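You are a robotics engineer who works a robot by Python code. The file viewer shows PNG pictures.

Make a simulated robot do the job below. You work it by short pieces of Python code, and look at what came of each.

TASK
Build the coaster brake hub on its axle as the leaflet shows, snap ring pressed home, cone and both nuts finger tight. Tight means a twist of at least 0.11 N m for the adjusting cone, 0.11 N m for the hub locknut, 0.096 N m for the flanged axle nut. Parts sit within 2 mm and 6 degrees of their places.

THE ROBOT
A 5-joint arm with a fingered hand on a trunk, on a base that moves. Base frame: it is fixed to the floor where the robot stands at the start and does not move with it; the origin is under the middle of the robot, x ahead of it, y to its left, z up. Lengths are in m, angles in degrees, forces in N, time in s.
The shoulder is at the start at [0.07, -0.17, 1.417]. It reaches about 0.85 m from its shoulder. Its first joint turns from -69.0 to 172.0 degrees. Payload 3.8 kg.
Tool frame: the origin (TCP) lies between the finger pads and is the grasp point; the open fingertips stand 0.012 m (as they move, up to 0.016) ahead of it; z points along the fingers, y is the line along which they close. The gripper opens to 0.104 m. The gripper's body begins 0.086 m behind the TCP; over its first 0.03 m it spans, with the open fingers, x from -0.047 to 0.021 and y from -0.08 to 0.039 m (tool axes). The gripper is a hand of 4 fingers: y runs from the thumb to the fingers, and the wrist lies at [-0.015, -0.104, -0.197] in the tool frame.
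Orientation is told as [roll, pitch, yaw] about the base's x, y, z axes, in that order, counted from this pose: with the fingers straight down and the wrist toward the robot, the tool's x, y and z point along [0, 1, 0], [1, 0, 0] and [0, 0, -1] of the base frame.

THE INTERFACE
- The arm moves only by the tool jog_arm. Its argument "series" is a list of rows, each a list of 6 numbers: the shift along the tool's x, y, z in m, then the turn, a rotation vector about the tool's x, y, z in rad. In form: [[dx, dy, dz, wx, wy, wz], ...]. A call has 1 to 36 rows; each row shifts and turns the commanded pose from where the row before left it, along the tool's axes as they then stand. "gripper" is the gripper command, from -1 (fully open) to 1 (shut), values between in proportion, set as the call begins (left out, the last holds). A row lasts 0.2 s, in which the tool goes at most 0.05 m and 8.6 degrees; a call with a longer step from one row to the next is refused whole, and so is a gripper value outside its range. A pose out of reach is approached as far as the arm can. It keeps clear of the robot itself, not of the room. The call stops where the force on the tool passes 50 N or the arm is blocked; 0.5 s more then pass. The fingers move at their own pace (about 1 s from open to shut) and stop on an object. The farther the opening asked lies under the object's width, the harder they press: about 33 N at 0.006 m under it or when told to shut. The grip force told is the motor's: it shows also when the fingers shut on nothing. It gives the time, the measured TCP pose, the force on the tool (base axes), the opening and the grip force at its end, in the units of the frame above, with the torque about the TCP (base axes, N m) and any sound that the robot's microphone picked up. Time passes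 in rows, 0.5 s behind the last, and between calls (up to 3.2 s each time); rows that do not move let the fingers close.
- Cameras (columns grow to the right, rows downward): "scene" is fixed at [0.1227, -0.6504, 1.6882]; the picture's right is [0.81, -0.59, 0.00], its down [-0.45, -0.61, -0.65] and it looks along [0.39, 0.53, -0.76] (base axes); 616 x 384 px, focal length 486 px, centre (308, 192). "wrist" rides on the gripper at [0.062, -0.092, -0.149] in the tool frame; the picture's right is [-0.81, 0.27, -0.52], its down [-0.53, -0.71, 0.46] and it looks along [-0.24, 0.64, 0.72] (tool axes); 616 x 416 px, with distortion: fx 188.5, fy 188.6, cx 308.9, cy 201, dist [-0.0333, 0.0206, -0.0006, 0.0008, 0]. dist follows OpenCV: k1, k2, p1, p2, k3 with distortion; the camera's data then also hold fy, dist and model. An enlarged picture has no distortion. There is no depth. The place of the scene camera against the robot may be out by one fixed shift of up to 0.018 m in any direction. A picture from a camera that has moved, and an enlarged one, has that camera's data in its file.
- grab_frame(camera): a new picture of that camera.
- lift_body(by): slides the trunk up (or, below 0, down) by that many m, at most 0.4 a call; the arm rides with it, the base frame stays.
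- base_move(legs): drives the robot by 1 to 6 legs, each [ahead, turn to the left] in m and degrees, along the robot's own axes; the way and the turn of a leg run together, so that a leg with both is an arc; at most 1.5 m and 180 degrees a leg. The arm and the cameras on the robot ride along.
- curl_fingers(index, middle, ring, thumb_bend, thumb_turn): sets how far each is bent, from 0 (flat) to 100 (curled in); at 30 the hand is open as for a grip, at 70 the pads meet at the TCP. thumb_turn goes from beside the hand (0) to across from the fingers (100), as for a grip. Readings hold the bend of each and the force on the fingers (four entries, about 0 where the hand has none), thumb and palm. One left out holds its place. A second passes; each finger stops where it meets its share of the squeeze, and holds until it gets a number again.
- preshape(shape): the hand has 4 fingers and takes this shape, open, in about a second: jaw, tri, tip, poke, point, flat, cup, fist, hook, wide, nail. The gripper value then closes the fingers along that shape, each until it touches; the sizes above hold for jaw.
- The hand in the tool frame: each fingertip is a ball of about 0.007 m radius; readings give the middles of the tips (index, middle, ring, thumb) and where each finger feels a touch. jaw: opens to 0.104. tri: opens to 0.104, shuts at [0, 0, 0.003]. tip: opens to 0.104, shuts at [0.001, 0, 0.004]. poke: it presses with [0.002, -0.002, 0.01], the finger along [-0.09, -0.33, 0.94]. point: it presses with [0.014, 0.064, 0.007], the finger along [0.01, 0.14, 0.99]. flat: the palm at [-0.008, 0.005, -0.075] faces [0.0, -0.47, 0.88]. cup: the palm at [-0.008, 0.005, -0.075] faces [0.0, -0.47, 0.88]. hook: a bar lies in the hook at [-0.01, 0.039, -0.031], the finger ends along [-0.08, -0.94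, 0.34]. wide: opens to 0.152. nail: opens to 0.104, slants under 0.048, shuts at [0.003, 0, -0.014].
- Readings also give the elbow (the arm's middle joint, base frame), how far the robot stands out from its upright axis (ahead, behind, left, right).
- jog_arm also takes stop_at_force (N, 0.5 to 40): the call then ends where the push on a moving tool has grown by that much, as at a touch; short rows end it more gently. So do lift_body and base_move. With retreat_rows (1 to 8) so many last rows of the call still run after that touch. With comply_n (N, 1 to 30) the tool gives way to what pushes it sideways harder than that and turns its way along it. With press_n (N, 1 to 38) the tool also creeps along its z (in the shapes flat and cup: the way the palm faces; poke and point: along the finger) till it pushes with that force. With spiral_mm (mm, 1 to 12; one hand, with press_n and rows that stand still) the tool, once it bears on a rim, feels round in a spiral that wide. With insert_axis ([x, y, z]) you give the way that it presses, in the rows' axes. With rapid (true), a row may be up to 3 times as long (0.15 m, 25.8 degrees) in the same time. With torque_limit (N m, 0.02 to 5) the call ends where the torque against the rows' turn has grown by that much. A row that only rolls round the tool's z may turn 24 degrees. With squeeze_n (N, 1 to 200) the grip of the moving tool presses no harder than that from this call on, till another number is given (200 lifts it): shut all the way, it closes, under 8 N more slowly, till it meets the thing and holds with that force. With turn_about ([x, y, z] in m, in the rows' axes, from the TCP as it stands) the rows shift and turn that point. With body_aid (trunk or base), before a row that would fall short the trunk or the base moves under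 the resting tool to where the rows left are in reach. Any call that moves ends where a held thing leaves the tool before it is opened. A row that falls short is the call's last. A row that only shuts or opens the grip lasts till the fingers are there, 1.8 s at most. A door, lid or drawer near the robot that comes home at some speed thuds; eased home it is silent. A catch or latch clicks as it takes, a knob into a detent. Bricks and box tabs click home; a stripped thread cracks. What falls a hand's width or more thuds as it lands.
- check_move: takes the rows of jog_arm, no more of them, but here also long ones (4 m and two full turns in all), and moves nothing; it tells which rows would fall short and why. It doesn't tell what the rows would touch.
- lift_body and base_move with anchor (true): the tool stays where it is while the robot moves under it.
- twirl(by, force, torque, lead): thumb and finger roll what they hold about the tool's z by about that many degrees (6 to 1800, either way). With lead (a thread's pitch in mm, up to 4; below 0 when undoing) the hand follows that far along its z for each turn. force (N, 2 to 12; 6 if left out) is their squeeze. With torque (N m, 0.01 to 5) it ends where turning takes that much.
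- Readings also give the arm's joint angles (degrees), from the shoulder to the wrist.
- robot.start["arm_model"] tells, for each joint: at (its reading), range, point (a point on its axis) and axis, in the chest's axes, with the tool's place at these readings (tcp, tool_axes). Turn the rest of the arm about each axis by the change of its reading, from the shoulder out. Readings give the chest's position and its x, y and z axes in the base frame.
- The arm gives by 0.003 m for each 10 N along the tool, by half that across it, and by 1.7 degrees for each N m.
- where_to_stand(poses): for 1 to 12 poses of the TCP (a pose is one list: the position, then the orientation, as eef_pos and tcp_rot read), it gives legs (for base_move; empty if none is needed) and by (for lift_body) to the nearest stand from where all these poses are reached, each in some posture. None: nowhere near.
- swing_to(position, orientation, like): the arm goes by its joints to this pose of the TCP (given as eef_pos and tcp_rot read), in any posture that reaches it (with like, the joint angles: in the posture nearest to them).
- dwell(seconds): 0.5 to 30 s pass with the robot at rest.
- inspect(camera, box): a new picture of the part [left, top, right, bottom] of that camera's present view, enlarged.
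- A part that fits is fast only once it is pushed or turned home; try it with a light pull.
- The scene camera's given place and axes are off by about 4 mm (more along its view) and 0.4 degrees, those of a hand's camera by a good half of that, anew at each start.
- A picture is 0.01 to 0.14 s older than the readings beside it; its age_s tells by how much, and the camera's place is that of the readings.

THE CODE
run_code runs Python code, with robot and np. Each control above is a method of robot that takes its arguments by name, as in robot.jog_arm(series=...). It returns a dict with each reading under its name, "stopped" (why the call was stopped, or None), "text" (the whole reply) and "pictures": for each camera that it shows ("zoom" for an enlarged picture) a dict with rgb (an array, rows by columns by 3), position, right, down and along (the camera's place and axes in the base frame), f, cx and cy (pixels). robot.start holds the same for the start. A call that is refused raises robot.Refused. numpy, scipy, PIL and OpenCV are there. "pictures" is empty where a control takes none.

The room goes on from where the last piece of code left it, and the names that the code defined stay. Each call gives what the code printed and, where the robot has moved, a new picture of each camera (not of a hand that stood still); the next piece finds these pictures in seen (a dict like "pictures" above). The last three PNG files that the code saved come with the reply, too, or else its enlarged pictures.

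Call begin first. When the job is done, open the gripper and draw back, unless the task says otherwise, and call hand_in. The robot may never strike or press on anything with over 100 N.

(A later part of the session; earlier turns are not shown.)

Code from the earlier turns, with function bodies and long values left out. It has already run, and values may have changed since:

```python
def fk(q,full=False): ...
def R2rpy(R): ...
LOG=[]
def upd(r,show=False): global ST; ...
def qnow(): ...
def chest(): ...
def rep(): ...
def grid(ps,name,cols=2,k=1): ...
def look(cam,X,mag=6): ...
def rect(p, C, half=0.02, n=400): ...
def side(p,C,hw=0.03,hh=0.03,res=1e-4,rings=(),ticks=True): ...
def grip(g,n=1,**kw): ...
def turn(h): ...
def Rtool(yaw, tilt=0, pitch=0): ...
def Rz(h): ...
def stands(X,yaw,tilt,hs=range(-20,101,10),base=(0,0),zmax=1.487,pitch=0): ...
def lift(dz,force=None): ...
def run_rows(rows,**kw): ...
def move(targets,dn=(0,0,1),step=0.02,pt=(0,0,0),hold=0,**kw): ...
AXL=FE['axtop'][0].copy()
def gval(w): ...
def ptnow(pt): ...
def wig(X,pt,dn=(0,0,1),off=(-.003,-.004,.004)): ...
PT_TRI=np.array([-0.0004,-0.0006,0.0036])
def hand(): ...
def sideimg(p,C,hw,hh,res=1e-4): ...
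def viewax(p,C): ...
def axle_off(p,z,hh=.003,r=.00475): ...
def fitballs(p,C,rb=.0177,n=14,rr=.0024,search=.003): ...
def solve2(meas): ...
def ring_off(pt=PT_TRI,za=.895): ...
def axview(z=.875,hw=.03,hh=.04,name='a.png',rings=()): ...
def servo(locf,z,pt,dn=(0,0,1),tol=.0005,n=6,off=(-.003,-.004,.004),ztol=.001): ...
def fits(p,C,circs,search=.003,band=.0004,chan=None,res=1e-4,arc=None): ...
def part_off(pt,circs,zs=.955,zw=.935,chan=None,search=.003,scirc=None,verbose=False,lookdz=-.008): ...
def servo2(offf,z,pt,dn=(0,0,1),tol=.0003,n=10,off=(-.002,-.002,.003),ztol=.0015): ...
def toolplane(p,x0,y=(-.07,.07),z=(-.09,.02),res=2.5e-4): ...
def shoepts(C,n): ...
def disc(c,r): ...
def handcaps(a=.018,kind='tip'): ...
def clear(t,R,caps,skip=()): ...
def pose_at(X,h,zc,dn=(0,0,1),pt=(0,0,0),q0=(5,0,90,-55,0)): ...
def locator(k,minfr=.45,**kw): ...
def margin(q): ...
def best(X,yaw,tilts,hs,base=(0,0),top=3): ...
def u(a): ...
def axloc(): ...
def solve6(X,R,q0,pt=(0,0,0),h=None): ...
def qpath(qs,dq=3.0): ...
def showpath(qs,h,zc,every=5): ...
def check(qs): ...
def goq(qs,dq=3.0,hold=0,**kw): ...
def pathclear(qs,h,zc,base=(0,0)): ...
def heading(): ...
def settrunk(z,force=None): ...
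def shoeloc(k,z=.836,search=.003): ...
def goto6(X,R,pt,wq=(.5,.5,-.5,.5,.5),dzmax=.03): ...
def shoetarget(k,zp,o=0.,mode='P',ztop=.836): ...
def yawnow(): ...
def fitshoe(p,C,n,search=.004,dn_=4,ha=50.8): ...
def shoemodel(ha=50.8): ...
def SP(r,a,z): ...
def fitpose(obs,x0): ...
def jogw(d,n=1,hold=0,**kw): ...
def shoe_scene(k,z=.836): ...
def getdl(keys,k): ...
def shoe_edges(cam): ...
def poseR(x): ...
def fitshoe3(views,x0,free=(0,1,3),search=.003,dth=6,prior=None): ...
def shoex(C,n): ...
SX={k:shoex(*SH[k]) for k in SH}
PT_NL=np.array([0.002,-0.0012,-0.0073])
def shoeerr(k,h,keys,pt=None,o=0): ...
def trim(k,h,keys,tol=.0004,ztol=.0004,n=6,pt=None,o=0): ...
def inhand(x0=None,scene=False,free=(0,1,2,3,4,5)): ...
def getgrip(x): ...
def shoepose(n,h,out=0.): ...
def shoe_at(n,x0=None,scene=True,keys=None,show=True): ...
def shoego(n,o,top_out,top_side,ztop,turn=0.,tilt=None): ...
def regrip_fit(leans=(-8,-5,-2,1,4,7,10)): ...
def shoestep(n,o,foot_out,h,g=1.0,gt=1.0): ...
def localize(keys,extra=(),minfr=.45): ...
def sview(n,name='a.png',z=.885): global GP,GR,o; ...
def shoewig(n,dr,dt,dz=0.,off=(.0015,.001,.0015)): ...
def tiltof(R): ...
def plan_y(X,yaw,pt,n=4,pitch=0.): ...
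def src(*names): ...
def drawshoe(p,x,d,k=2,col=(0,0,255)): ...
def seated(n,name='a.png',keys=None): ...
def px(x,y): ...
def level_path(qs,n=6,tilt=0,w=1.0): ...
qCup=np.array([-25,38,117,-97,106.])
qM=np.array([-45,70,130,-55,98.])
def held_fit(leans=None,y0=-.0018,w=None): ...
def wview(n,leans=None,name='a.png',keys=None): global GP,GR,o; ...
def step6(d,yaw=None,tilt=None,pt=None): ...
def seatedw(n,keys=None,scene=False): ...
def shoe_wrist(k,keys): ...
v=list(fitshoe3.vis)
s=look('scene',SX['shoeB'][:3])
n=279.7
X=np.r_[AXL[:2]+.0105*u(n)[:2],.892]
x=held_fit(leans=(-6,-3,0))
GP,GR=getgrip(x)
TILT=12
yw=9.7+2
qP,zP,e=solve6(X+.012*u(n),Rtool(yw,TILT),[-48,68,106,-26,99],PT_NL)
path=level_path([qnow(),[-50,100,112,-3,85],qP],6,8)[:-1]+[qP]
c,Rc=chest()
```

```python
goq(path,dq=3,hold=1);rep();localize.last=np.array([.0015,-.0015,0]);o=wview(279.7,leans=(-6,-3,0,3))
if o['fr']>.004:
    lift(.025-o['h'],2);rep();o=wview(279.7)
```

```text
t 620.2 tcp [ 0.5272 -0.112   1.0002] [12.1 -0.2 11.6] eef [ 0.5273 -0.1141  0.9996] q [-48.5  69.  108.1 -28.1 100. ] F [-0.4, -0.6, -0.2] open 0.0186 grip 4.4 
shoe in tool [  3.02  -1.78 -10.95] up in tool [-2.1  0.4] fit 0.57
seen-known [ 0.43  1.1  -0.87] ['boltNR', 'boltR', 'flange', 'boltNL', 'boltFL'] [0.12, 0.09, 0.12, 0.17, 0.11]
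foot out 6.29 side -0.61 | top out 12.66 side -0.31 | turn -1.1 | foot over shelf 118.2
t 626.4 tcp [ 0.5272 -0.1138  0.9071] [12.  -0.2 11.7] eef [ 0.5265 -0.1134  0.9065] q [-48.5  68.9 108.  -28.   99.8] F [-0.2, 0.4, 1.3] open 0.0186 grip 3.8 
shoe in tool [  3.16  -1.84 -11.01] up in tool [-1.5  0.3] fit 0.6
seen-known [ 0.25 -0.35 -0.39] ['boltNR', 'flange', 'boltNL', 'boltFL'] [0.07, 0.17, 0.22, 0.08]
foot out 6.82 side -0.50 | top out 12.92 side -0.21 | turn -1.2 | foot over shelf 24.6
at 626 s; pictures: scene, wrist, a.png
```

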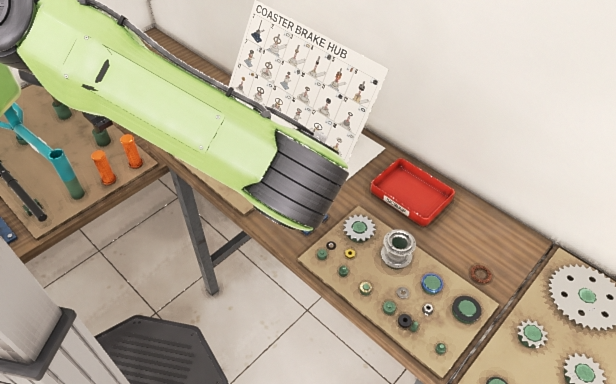

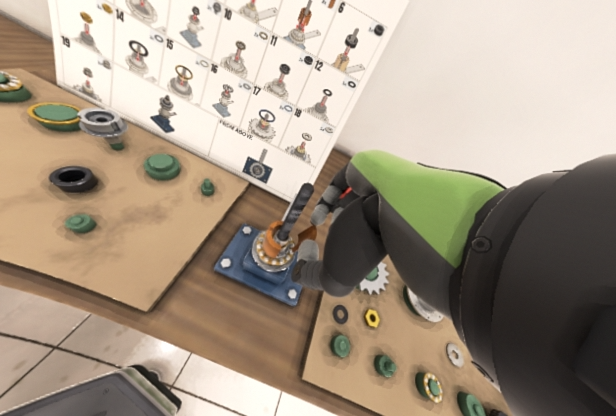

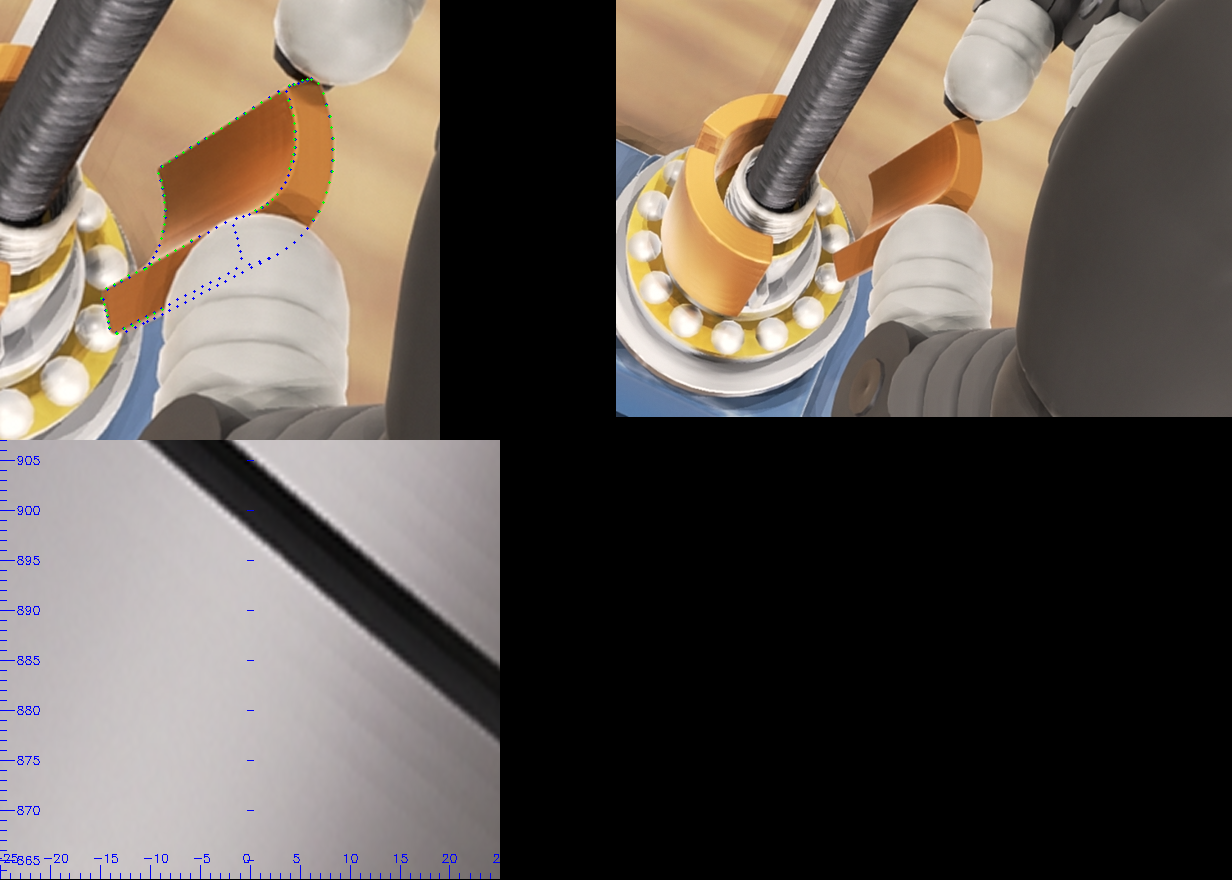

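```python
shoestep(279.7,o,.003,.014,gt=.8);o=wview(279.7)
if abs(o['ft'])<.0012 and o['fr']>.0016:
    lift(.0042-o['h'],1.5);rep();o=wview(279.7)
    qs=plan_y(ptnow(GP)-o['tr']*u(279.7),yawnow(),GP)
```

```text
shoe in tool [  3.11  -1.8  -10.79] up in tool [-1.4  0. ] fit 0.59
seen-known [0.18 0.07 0.53] ['boltNR', 'flange', 'boltNL', 'boltFL'] [0.07, 0.16, 0.17, 0.12]
foot out 3.25 side 0.41 | top out 9.18 side 0.65 | turn -0.0 | foot over shelf 13.5
t 630.0 tcp [ 0.5268 -0.1094  0.8872] [11.8 -0.  12.8] eef [ 0.5285 -0.1097  0.8877] q [-49.2  70.9 108.8 -28.  100.9] F [-0.4, -1.0, -0.6] open 0.0186 grip 4.1 
shoe in tool [  3.17  -1.76 -10.91] up in tool [-1.1  0.4] fit 0.57
seen-known [-0.06  0.12  0.01] ['boltNR', 'flange', 'boltNL', 'boltFL'] [0.09, 0.17, 0.18, 0.13]
foot out 3.19 side -0.07 | top out 9.00 side 0.43 | turn -0.1 | foot over shelf 4.2
  end q [-48.4  69.6 107.7 -24.2 101.8] tilt 15.7
at 630 s; pictures: scene, wrist, a.png
```

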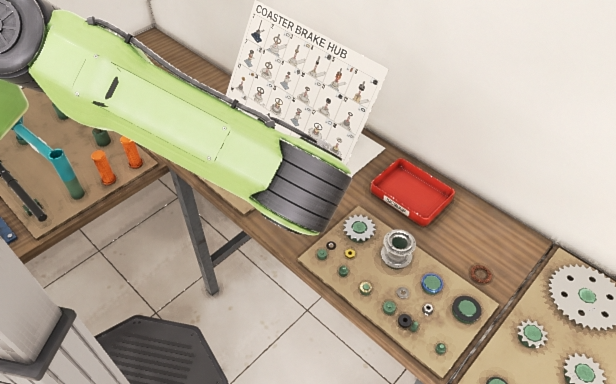

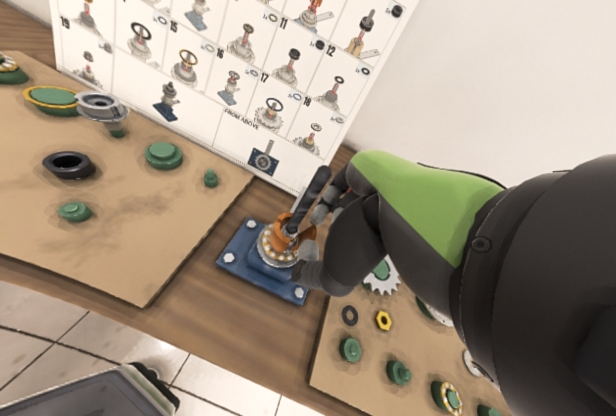

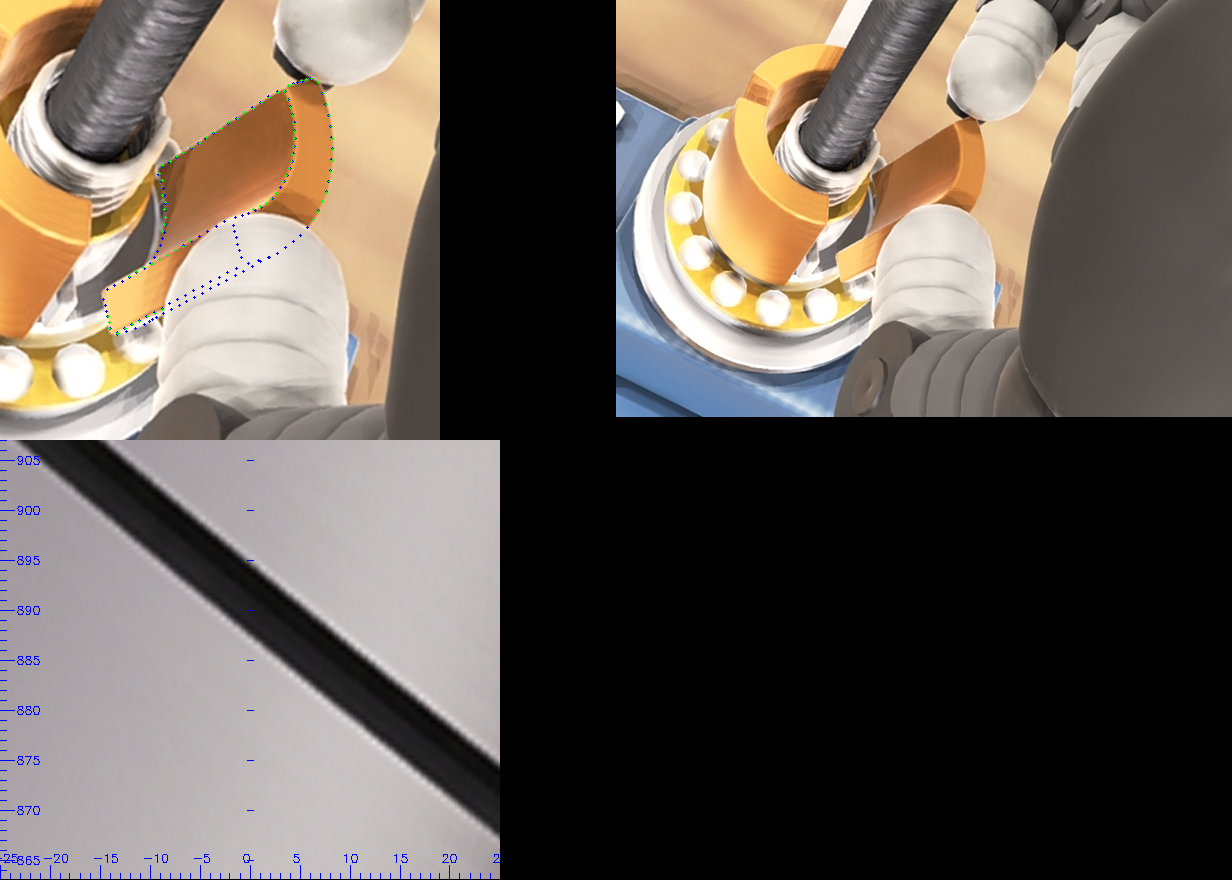

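```python
qs=plan_y(ptnow(GP)-.0055*u(279.7)-.0002*u(9.7),yawnow(),GP);goq(qs,dq=.7,hold=1);rep();o=wview(279.7,leans=(3,6,9,12))
```

```text
end q [-48.7  70.1 108.2 -25.8 101.4] tilt 14.1
t 631.4 tcp [ 0.5253 -0.1037  0.8868] [14.1 -0.1 12.8] eef [ 0.5258 -0.1046  0.8858] q [-48.6  69.8 108.2 -25.9 101.1] F [-0.3, -0.1, -0.6] open 0.0186 grip 4.3 
shoe in tool [  3.51  -1.84 -10.8 ] up in tool [7.4 0.6] fit 0.47
seen-known [-0.78 -0.11 -0.05] ['boltNR', 'flange', 'boltNL', 'boltFL'] [0.02, 0.15, 0.11, 0.11]
foot out 0.17 side 0.20 | top out 3.15 side 0.62 | turn -0.8 | foot over shelf 3.3
at 631 s; pictures: scene, wrist, a.png
```

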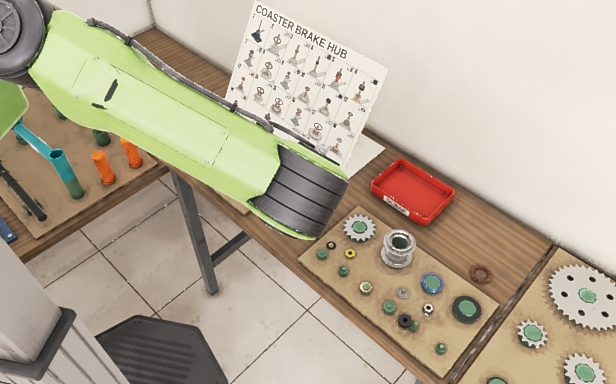

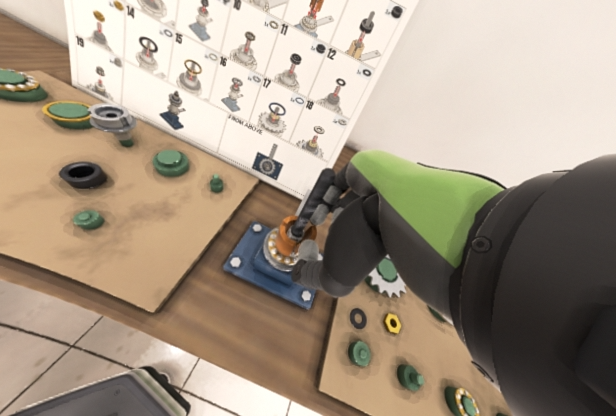

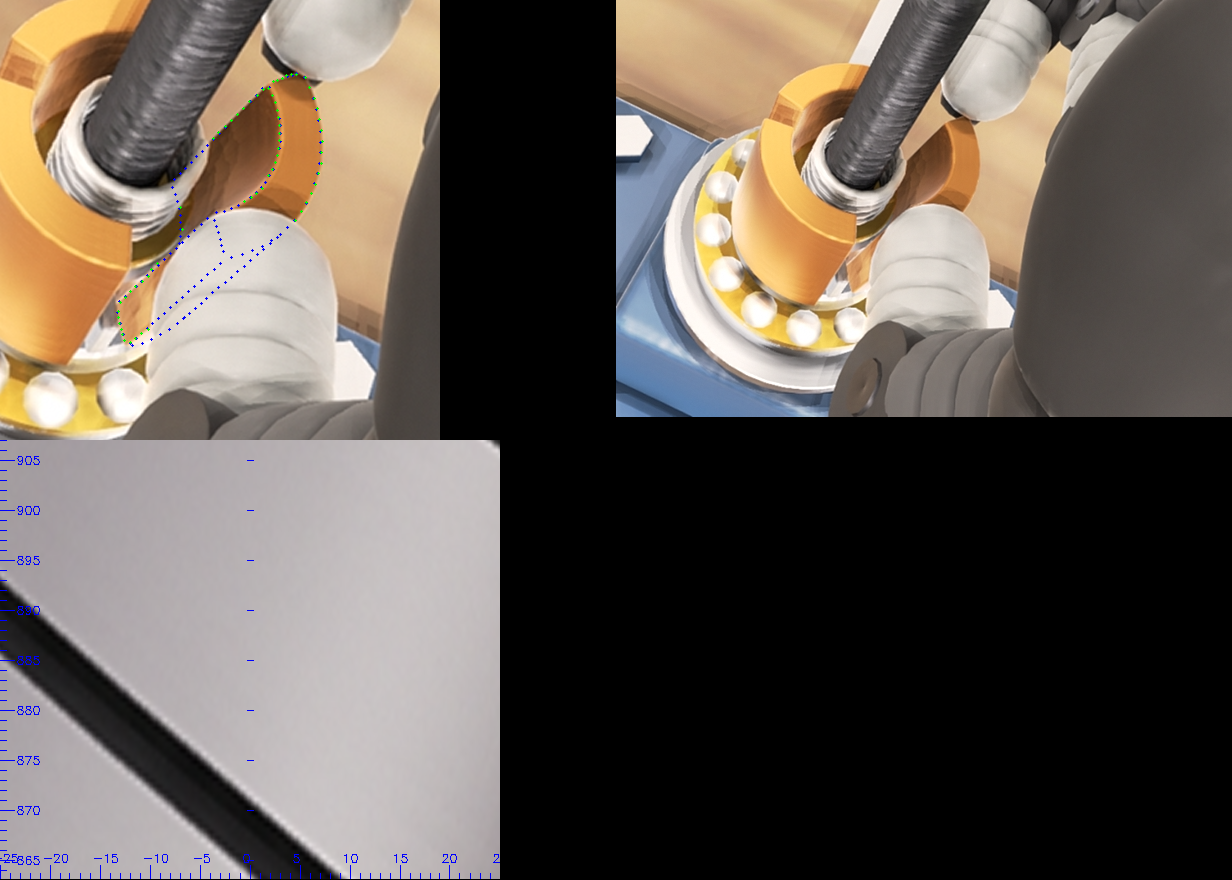

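```python
qs=plan_y(ptnow(GP)-.0028*u(279.7)-.0004*u(9.7),yawnow(),GP);goq(qs,dq=.7,hold=1);rep();o=wview(279.7,leans=(10,13,16))
```

```text
end q [-48.4  69.4 107.9 -24.7 101.5] tilt 15.3
t 632.5 tcp [ 0.524  -0.1008  0.8864] [15.3 -0.  12.8] eef [ 0.5241 -0.1011  0.887 ] q [-48.4  69.3 107.9 -24.7 101.3] F [0.4, 0.1, -0.4] open 0.0186 grip 4.0 
shoe in tool [ 3.81 -1.86 -9.74] up in tool [15.2 -5.8] fit 0.38
seen-known [-0.86 -0.07 -0.29] ['boltNR', 'flange', 'boltNL', 'boltFL'] [0.08, 0.22, 0.19, 0.12]
foot out -0.28 side 2.49 | top out -0.21 side -0.13 | turn -2.6 | foot over shelf 2.2
at 633 s; pictures: scene, wrist, a.png
```

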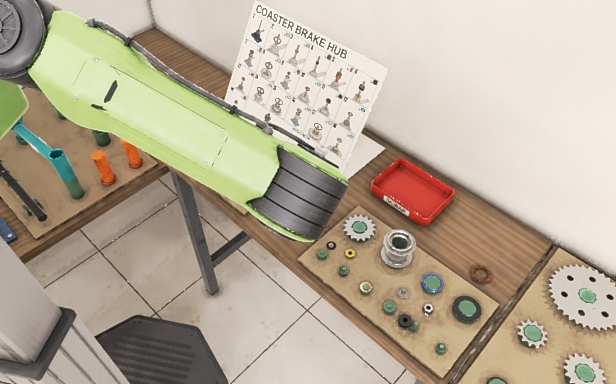

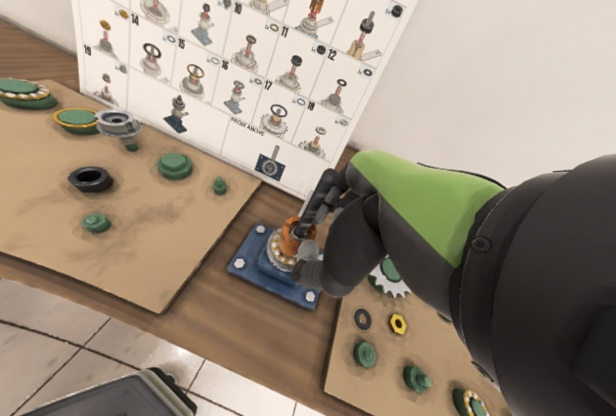

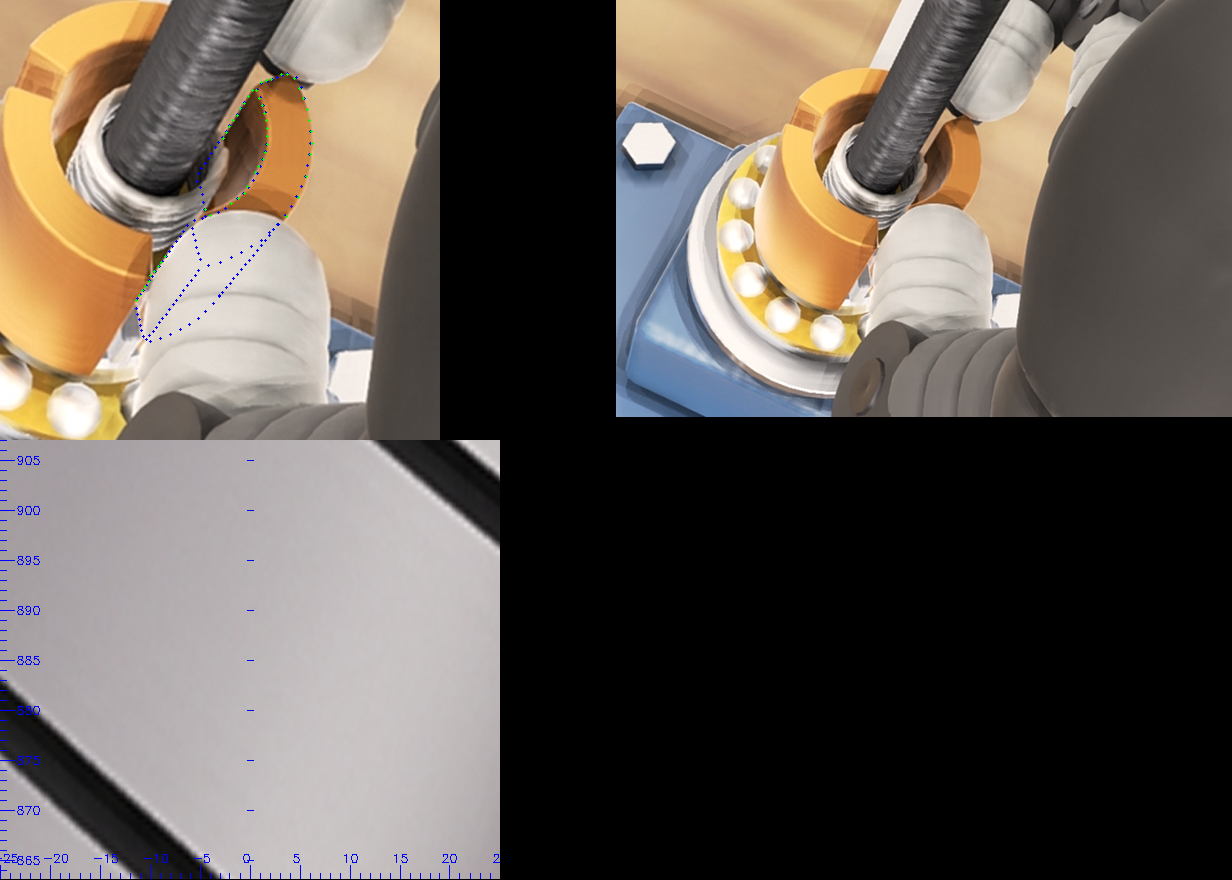

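```python
lift(-.003,1.5);r=upd(robot.dwell(seconds=.6));rep();GP=np.array([.0037,-.0018,-.0107]);o=wview(279.7,leans=(13,15,17))
v=seatedw(159.7);grid([held_fit.vis,held_fit.w]+v,'a.png')
```

```text
t 634.0 tcp [ 0.5247 -0.1011  0.8862] [15.3 -0.1 12.8] eef [ 0.5243 -0.1013  0.8868] q [-48.3  69.2 107.7 -24.5 101.2] F [0.0, 0.08, -0.21] open 0.0186 grip 4.2 
shoe in tool [  4.44  -1.95 -10.52] up in tool [15.3 -0.5] fit 0.35
seen-known [-0.43 -0.17 -0.19] ['boltNR', 'flange', 'boltNL', 'boltFL'] [0.05, 0.18, 0.11, 0.15]
foot out -0.30 side 0.20 | top out -0.35 side -0.09 | turn -4.0 | foot over shelf 2.7
seen-known [-0.44 -0.17 -0.18] ['boltNR', 'flange', 'boltNL', 'boltFL'] [0.06, 0.18, 0.11, 0.17]
159.7 out 0.56 side -0.26 turn -0.4 [0.67]
at 634 s; pictures: scene, wrist, a.png
```

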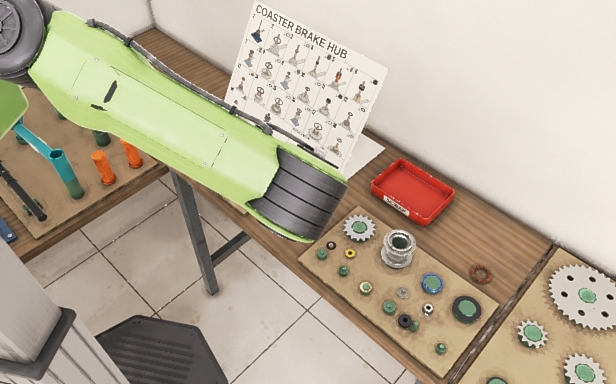

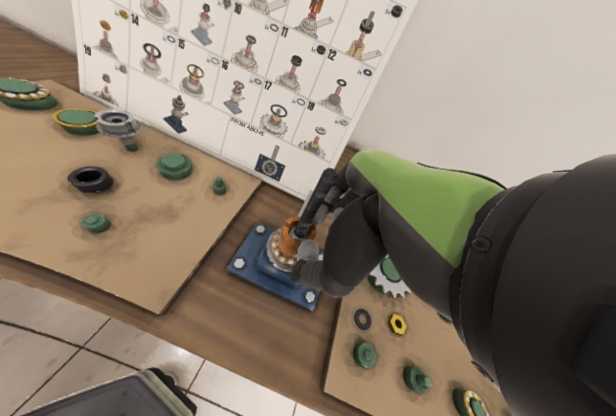

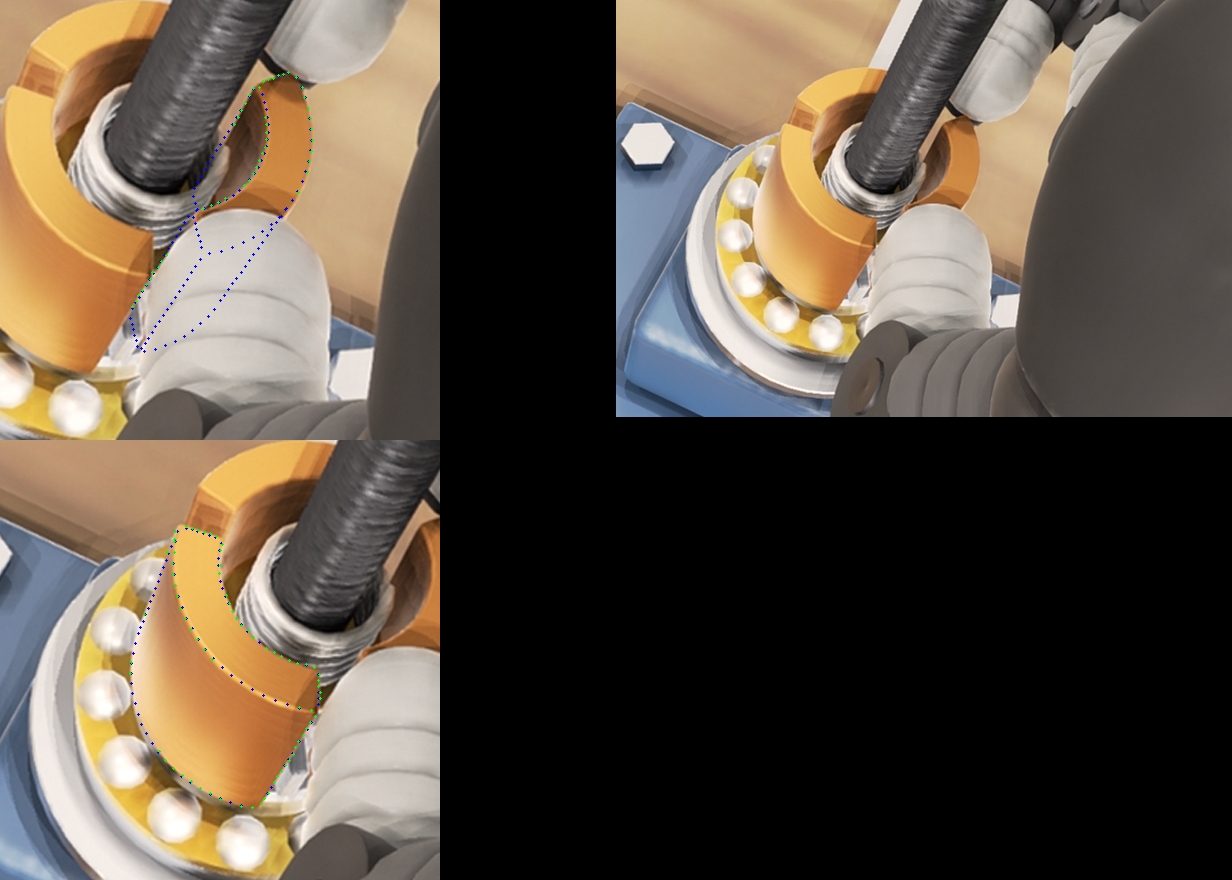

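```python
print(LOG[-2]['stopped'])
r=lift(-.0023,2.5);print(r['stopped']);r=upd(robot.dwell(seconds=.6));rep();o=wview(279.7,leans=(13,15,17))
v=seatedw(159.7);grid([held_fit.vis,held_fit.w]+v,'a.png')
```

```text
the force on the tool changed by as much as was asked; the commanded pose is now the measured one
the force on the tool changed by as much as was asked; the commanded pose is now the measured one
t 635.6 tcp [ 0.5243 -0.1005  0.8844] [15.3 -0.  12.8] eef [ 0.5253 -0.1     0.8832] q [-48.4  69.3 107.9 -24.7 101.3] F [0.1, -0.09, 1.13] open 0.0186 grip 3.7 
shoe in tool [  4.42  -1.75 -10.43] up in tool [15.9 -1.1] fit 0.4
seen-known [-0.18 -0.09 -0.12] ['boltNR', 'boltR', 'flange', 'boltNL', 'boltFL'] [0.04, 0.11, 0.17, 0.16, 0.16]
foot out -0.65 side 0.14 | top out -1.00 side -0.39 | turn -3.5 | foot over shelf 0.7
seen-known [-0.18 -0.1  -0.18] ['boltNR', 'flange', 'boltNL', 'boltFL'] [0.05, 0.21, 0.13, 0.14]
159.7 out 0.83 side -0.42 turn -0.3 [0.58]
at 636 s; pictures: scene, wrist, a.png
```

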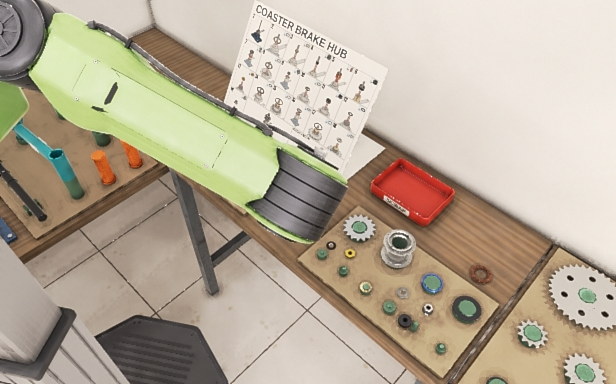

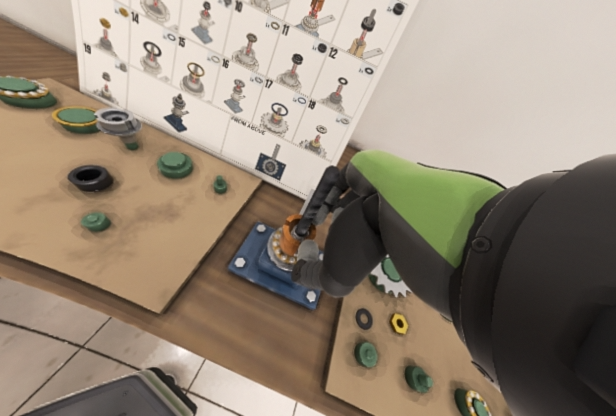

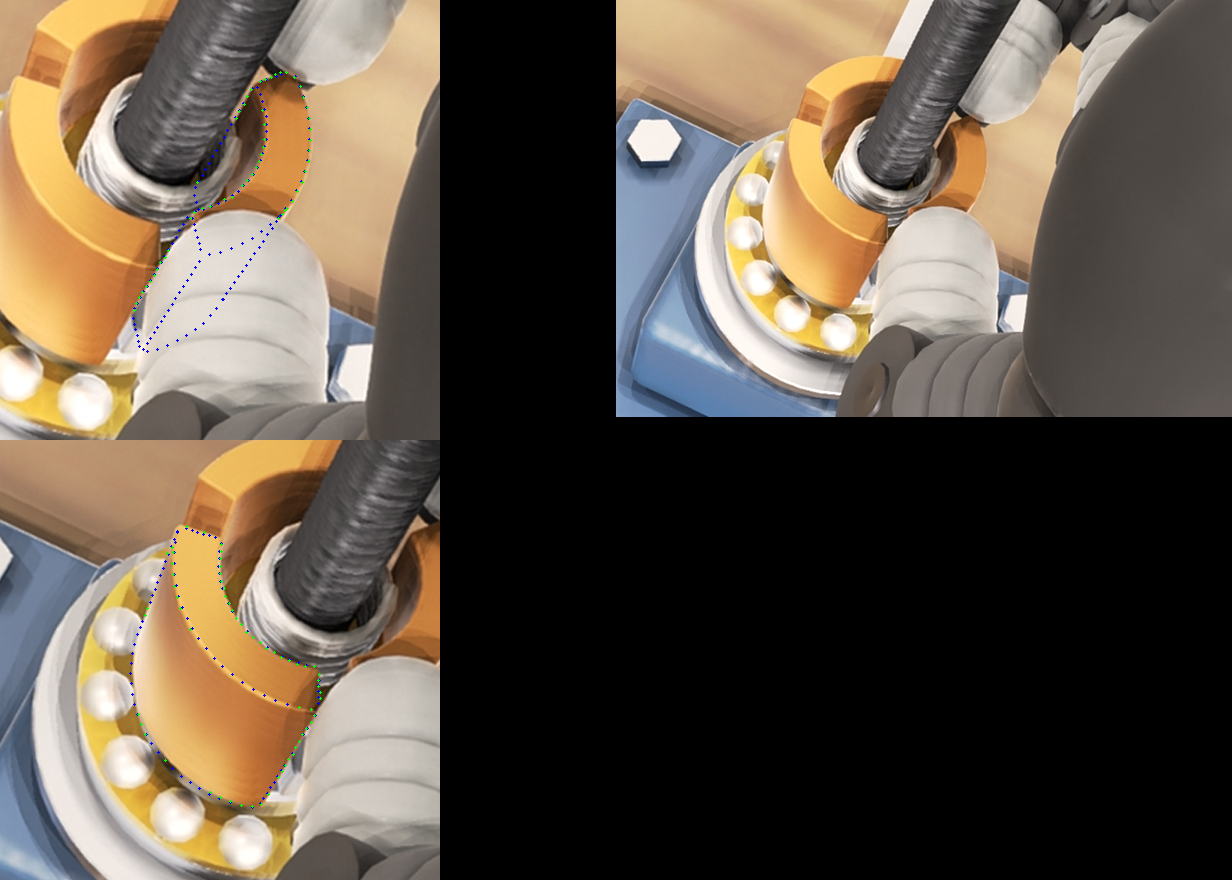

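```python
lift(.0013);r=upd(robot.dwell(seconds=.6));rep();o=wview(279.7,leans=(13,15,17))
v=seatedw(159.7);grid([held_fit.vis,held_fit.w]+v,'a.png')
```

```text
t 636.7 tcp [ 0.5244 -0.1004  0.8854] [15.2  0.2 12.9] eef [ 0.5253 -0.1002  0.8846] q [-48.7  69.9 108.1 -24.8 101.9] F [0.05, 0.01, -0.24] open 0.0186 grip 4.0 
shoe in tool [  4.44  -1.76 -10.3 ] up in tool [16.3 -1.4] fit 0.42
seen-known [-0.54  0.16 -0.2 ] ['boltNR', 'flange', 'boltNL', 'boltFL'] [0.07, 0.24, 0.2, 0.13]
foot out -0.30 side 0.65 | top out -0.86 side 0.07 | turn -3.5 | foot over shelf 1.7
seen-known [-0.55  0.17 -0.21] ['boltNR', 'flange', 'boltNL', 'boltFL'] [0.07, 0.23, 0.2, 0.13]
159.7 out 0.48 side -0.30 turn 0.1 [0.59]
at 637 s; pictures: scene, wrist, a.png
```

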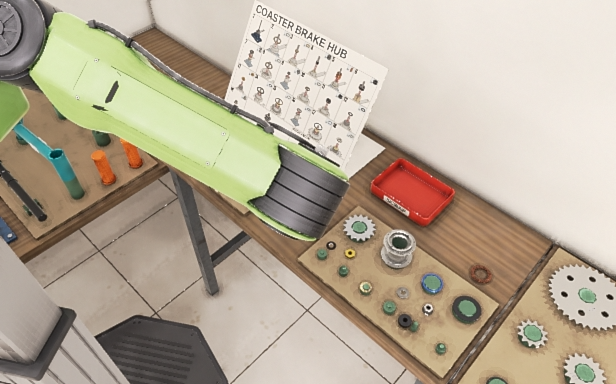

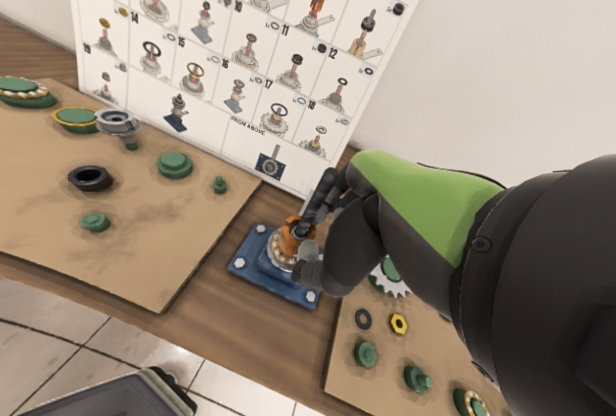

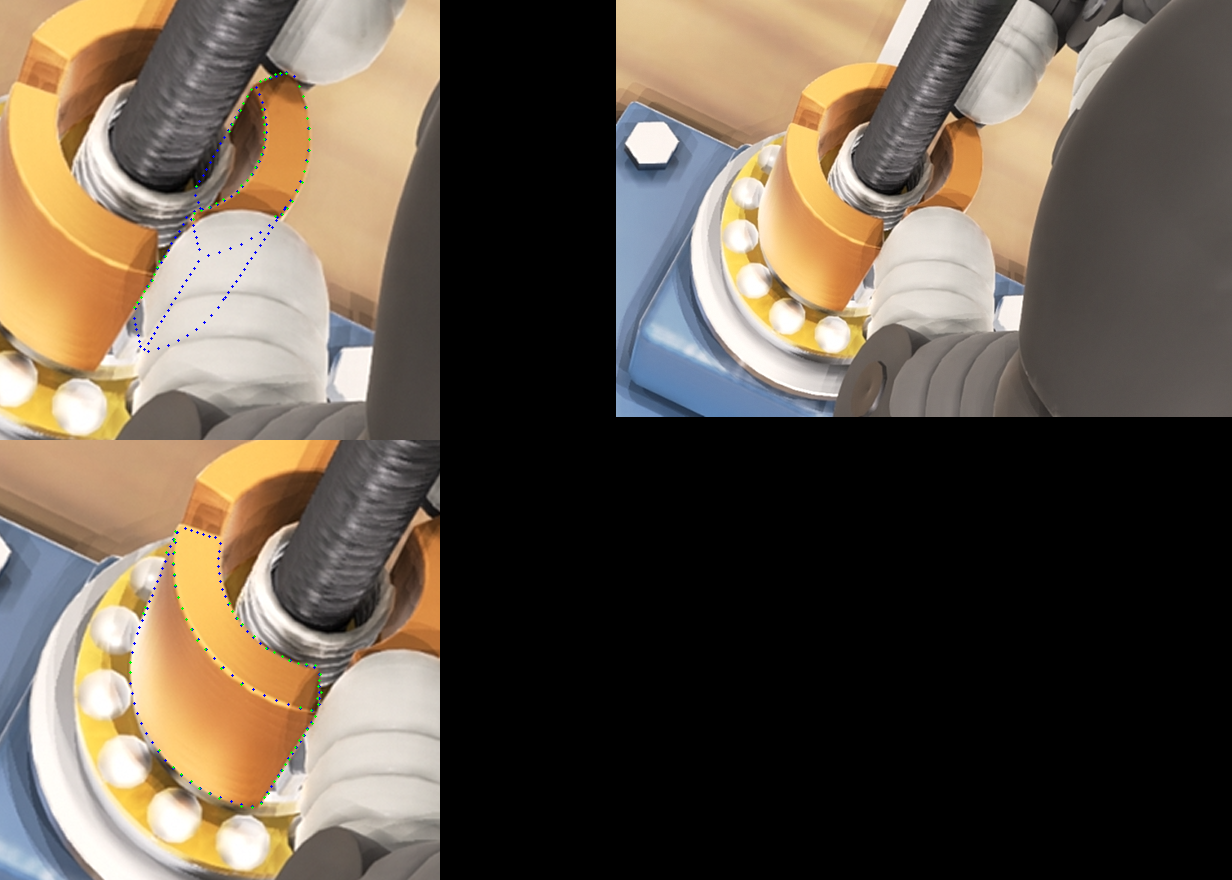

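```python
grip(gval(.025),2);rep()
v=seatedw(279.7)+seatedw(159.7);w=look('wrist',AXL*[1,1,0]+[0,0,.885]);grid(v+[w],'a.png')
```

```text
t 638.0 tcp [ 0.5247 -0.1003  0.8857] [15.2  0.2 12.9] eef [ 0.5253 -0.1001  0.8847] q [-48.7  70.  108.1 -24.8 102. ] F [-0.04, -0.08, -0.27] open 0.0242 grip 0.1 
seen-known [-0.28  0.18  0.04] ['boltNR', 'flange', 'boltNL', 'boltFL'] [0.06, 0.21, 0.17, 0.11]
279.7 out 0.06 side 0.16 turn -2.6 [0.38]
seen-known [-0.28  0.18  0.01] ['boltNR', 'flange', 'boltNL', 'boltFL'] [0.06, 0.19, 0.16, 0.1]
159.7 out 0.52 side -0.28 turn -0.4 [0.62]
at 638 s; pictures: scene, wrist, a.png
```

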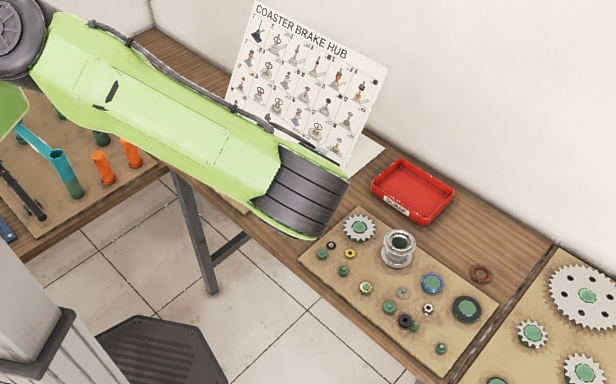

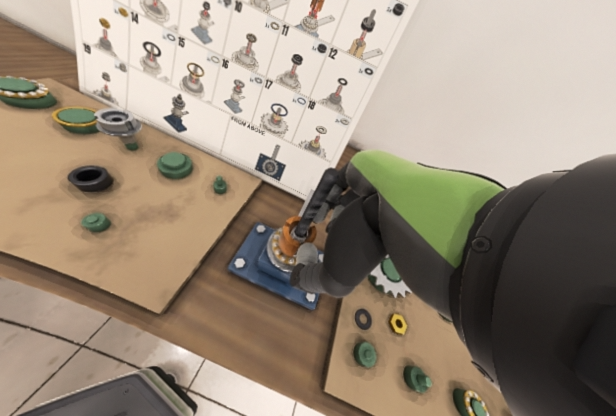

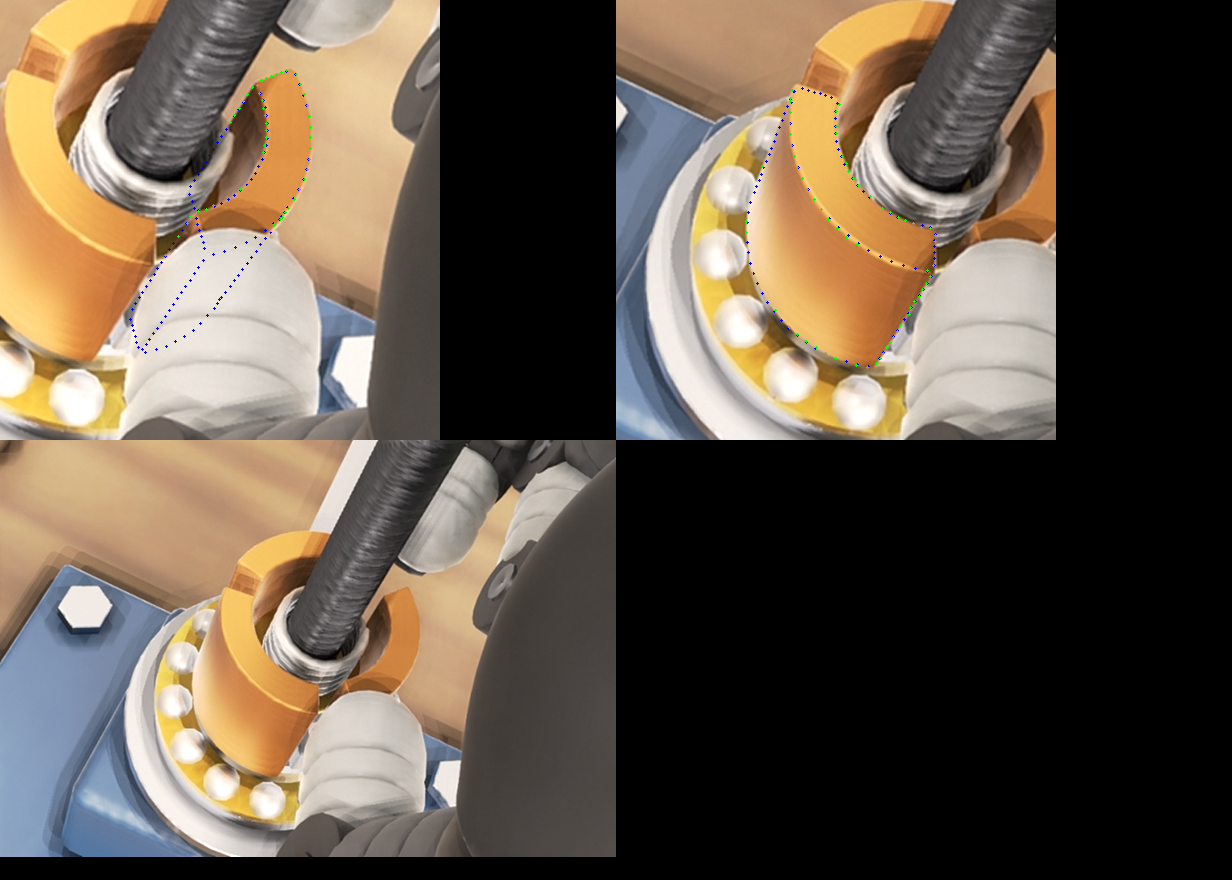

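```python
lift(.01);settrunk(1.485,3);rep()
v=seatedw(279.7)+seatedw(159.7)+seatedw(39.7);w=look('wrist',AXL*[1,1,0]+[0,0,.885]);grid(v+[w],'a.png')
C=np.array([.4675,.1443,.8285]);hC=np.degrees(np.arctan2(C[1],C[0])+np.arcsin(.1565/np.hypot(*C[:2])));print(hC)
pN,RN,qN,e=pose_at([C[0],C[1],1.03],hC,1.485);print(qN,e)
path=level_path([qnow(),qM,qCup,qN],6,0);c,Rc=chest()
for q in path:
    p,R=fk(q);print(q.round(0),(c+Rz(55)@p).round(3),R2rpy(Rz(55)@R).round(0))
print(pathclear([qnow()]+path,55,c[2],c[:2]));print(check(path))
```

```text
t 646.4 tcp [ 0.5245 -0.1011  1.0027] [15.3  0.1 12.9] eef [ 0.5257 -0.1019  1.0031] q [-48.5  69.5 108.  -24.7 101.5] F [0.0, 0.2, 0.0] open 0.0242 grip 0.0 
seen-known [ 0.04 -0.33 -1.46] ['boltNR', 'flange', 'boltNL', 'boltFL'] [0.08, 0.16, 0.15, 0.09]
279.7 out 0.21 side -0.02 turn -2.4 [0.38]
seen-known [-1.15 -1.19  5.71] ['boltNR', 'boltR', 'flange', 'boltNL', 'boltFL'] [1.77, 2.88, 0.98, 0.3, 1.09]
159.7 out 1.45 side -0.52 turn -2.7 [0.54]
seen-known [-0.14 -0.38 -0.67] ['boltNR', 'flange', 'boltNL', 'boltFL'] [0.23, 0.13, 0.2, 0.15]
39.7 out 0.16 side 0.50 turn -0.3 [0.24]
35.80850296782179
[ -2.2679   0.3336 115.093  -75.8137   0.588 ] 8.999999590046944e-08
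[-51.  73. 107. -35.  97.] [ 0.564 -0.037  0.994] [ 0. -0. 25.]
[-51.  73. 111. -39.  97.] [ 0.549 -0.025  1.   ] [ 0. -0. 25.]
[-51.  72. 115. -44.  97.] [ 0.533 -0.015  1.008] [ 0. -0. 24.]
[-51.  72. 119. -48.  96.] [ 0.518 -0.005  1.017] [ 0. -0. 24.]
[-51.  71. 123. -53.  96.] [0.502 0.004 1.027] [ 0. -0. 23.]
[-50.  70. 128. -57.  96.] [0.487 0.012 1.038] [ 0. -0. 23.]
[-48.  64. 126. -64.  98.] [ 0.491 -0.009  1.025] [ 0. -0. 12.]
[-44.  57. 124. -70.  99.] [ 0.493 -0.024  1.013] [ 0. -0.  1.]
[-40.  51. 122. -77. 100.] [ 0.495 -0.032  1.003] [  0.  -0. -10.]
[-35.  46. 120. -84. 102.] [ 0.499 -0.033  0.996] [  0.  -0. -19.]
[-30.  42. 118. -91. 104.] [ 0.503 -0.029  0.994] [  0.  -0. -28.]
[-25.  40. 117. -97. 106.] [ 0.506 -0.022  0.996] [ -0.   0. -36.]
[-19.  39. 117. -93.  89.] [0.53  0.034 1.02 ] [ -0.   0. -19.]
[-13.  35. 118. -88.  70.] [0.529 0.093 1.036] [ 0.  0. -1.]
[ -9.  28. 119. -83.  51.] [0.507 0.147 1.042] [ 0.  0. 15.]
[ -6.  19. 119. -80.  33.] [0.475 0.197 1.04 ] [ 0.  0. 30.]
[ -4.  10. 117. -77.  17.] [0.437 0.243 1.035] [ 0.  0. 42.]
[ -2.   0. 115. -76.   1.] [0.393 0.286 1.03 ] [ 0. -0. 55.]
leaflet 0.116 axle 0.038 lowest z 0.974 max tilt 15
every row is in reach
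at 646 s; pictures: scene, wrist, a.png
```

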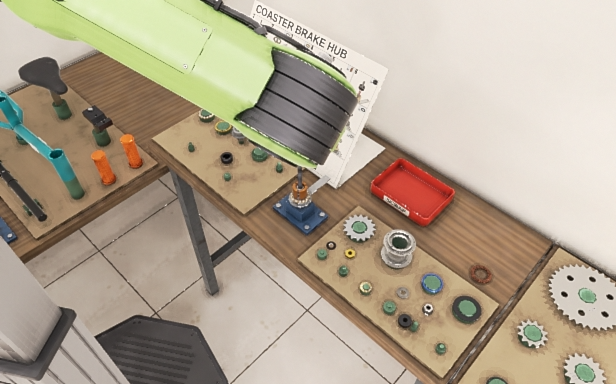

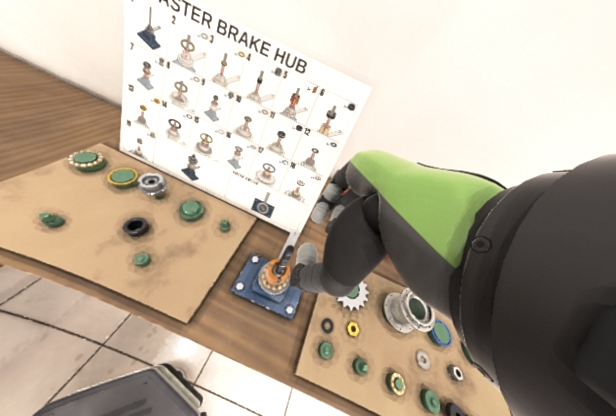

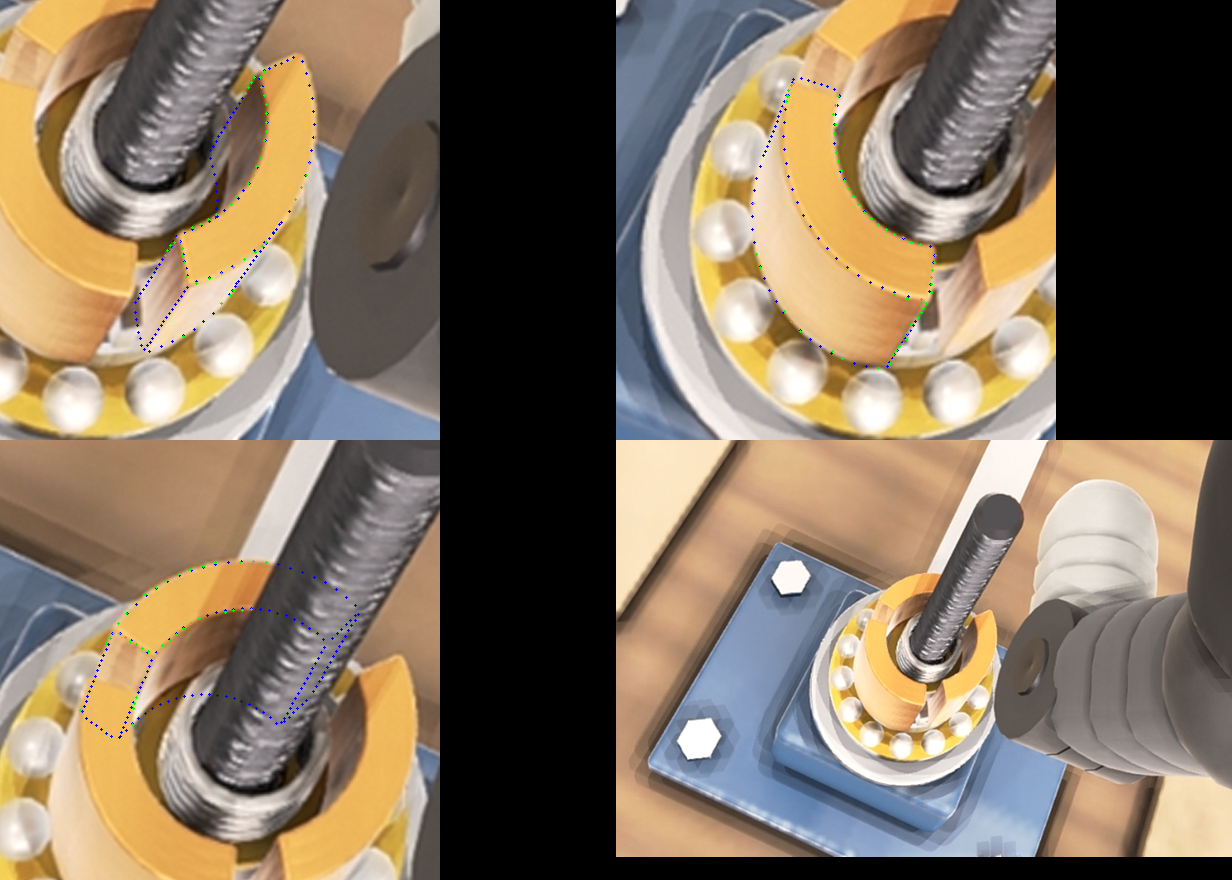

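```python
localize.last=np.zeros(3)
turn(55);goq(path,dq=3.5);turn(hC);upd(robot.preshape(shape='tri'));grip(gval(.044),1,squeeze_n=6)
move([[C[0],C[1],1.0]],pt=PT_TRI,hold=1);settrunk(1.40);rep();hand()
w=look('wrist',C);s=look('scene',C)
cl=np.array([.4675,.1443,.8268]);grid([w,s,rect(w,cl,.022,440),side(s,cl-[0,0,.006],.022,.02)],'a.png')
```

```text
chest [-0.0006 -0.0036  1.485 ] heading 54.89 [-0.001, -0.0009, 54.9]
chest [-0.0014 -0.0017  1.4856] heading 35.98 [0.0015, -0.0037, 36.2]
t 667.4 tcp [0.4691 0.1448 0.9186] [-0.1  0.1 35.7] eef [0.4686 0.1445 0.9187] q [ -2.8   0.3 110.3 -70.6   0.4] F [0.6, -0.3, -0.1] open 0.0433 grip 0.1 
tri open 0.0433 bend [53.0, 53.0, 95.0, 53.0, 100.0] tips [[0.0081, 0.0296, 0.0043], [-0.0093, 0.0285, 0.004], [-0.0247, -0.0072, -0.0551], [0.0005, -0.0299, 0.0036]] ff [0.1, 0.0, 0.0, 0.0, 0.0, 0.0] grip 0.1 touch None
at 667 s; pictures: scene, wrist, a.png
```

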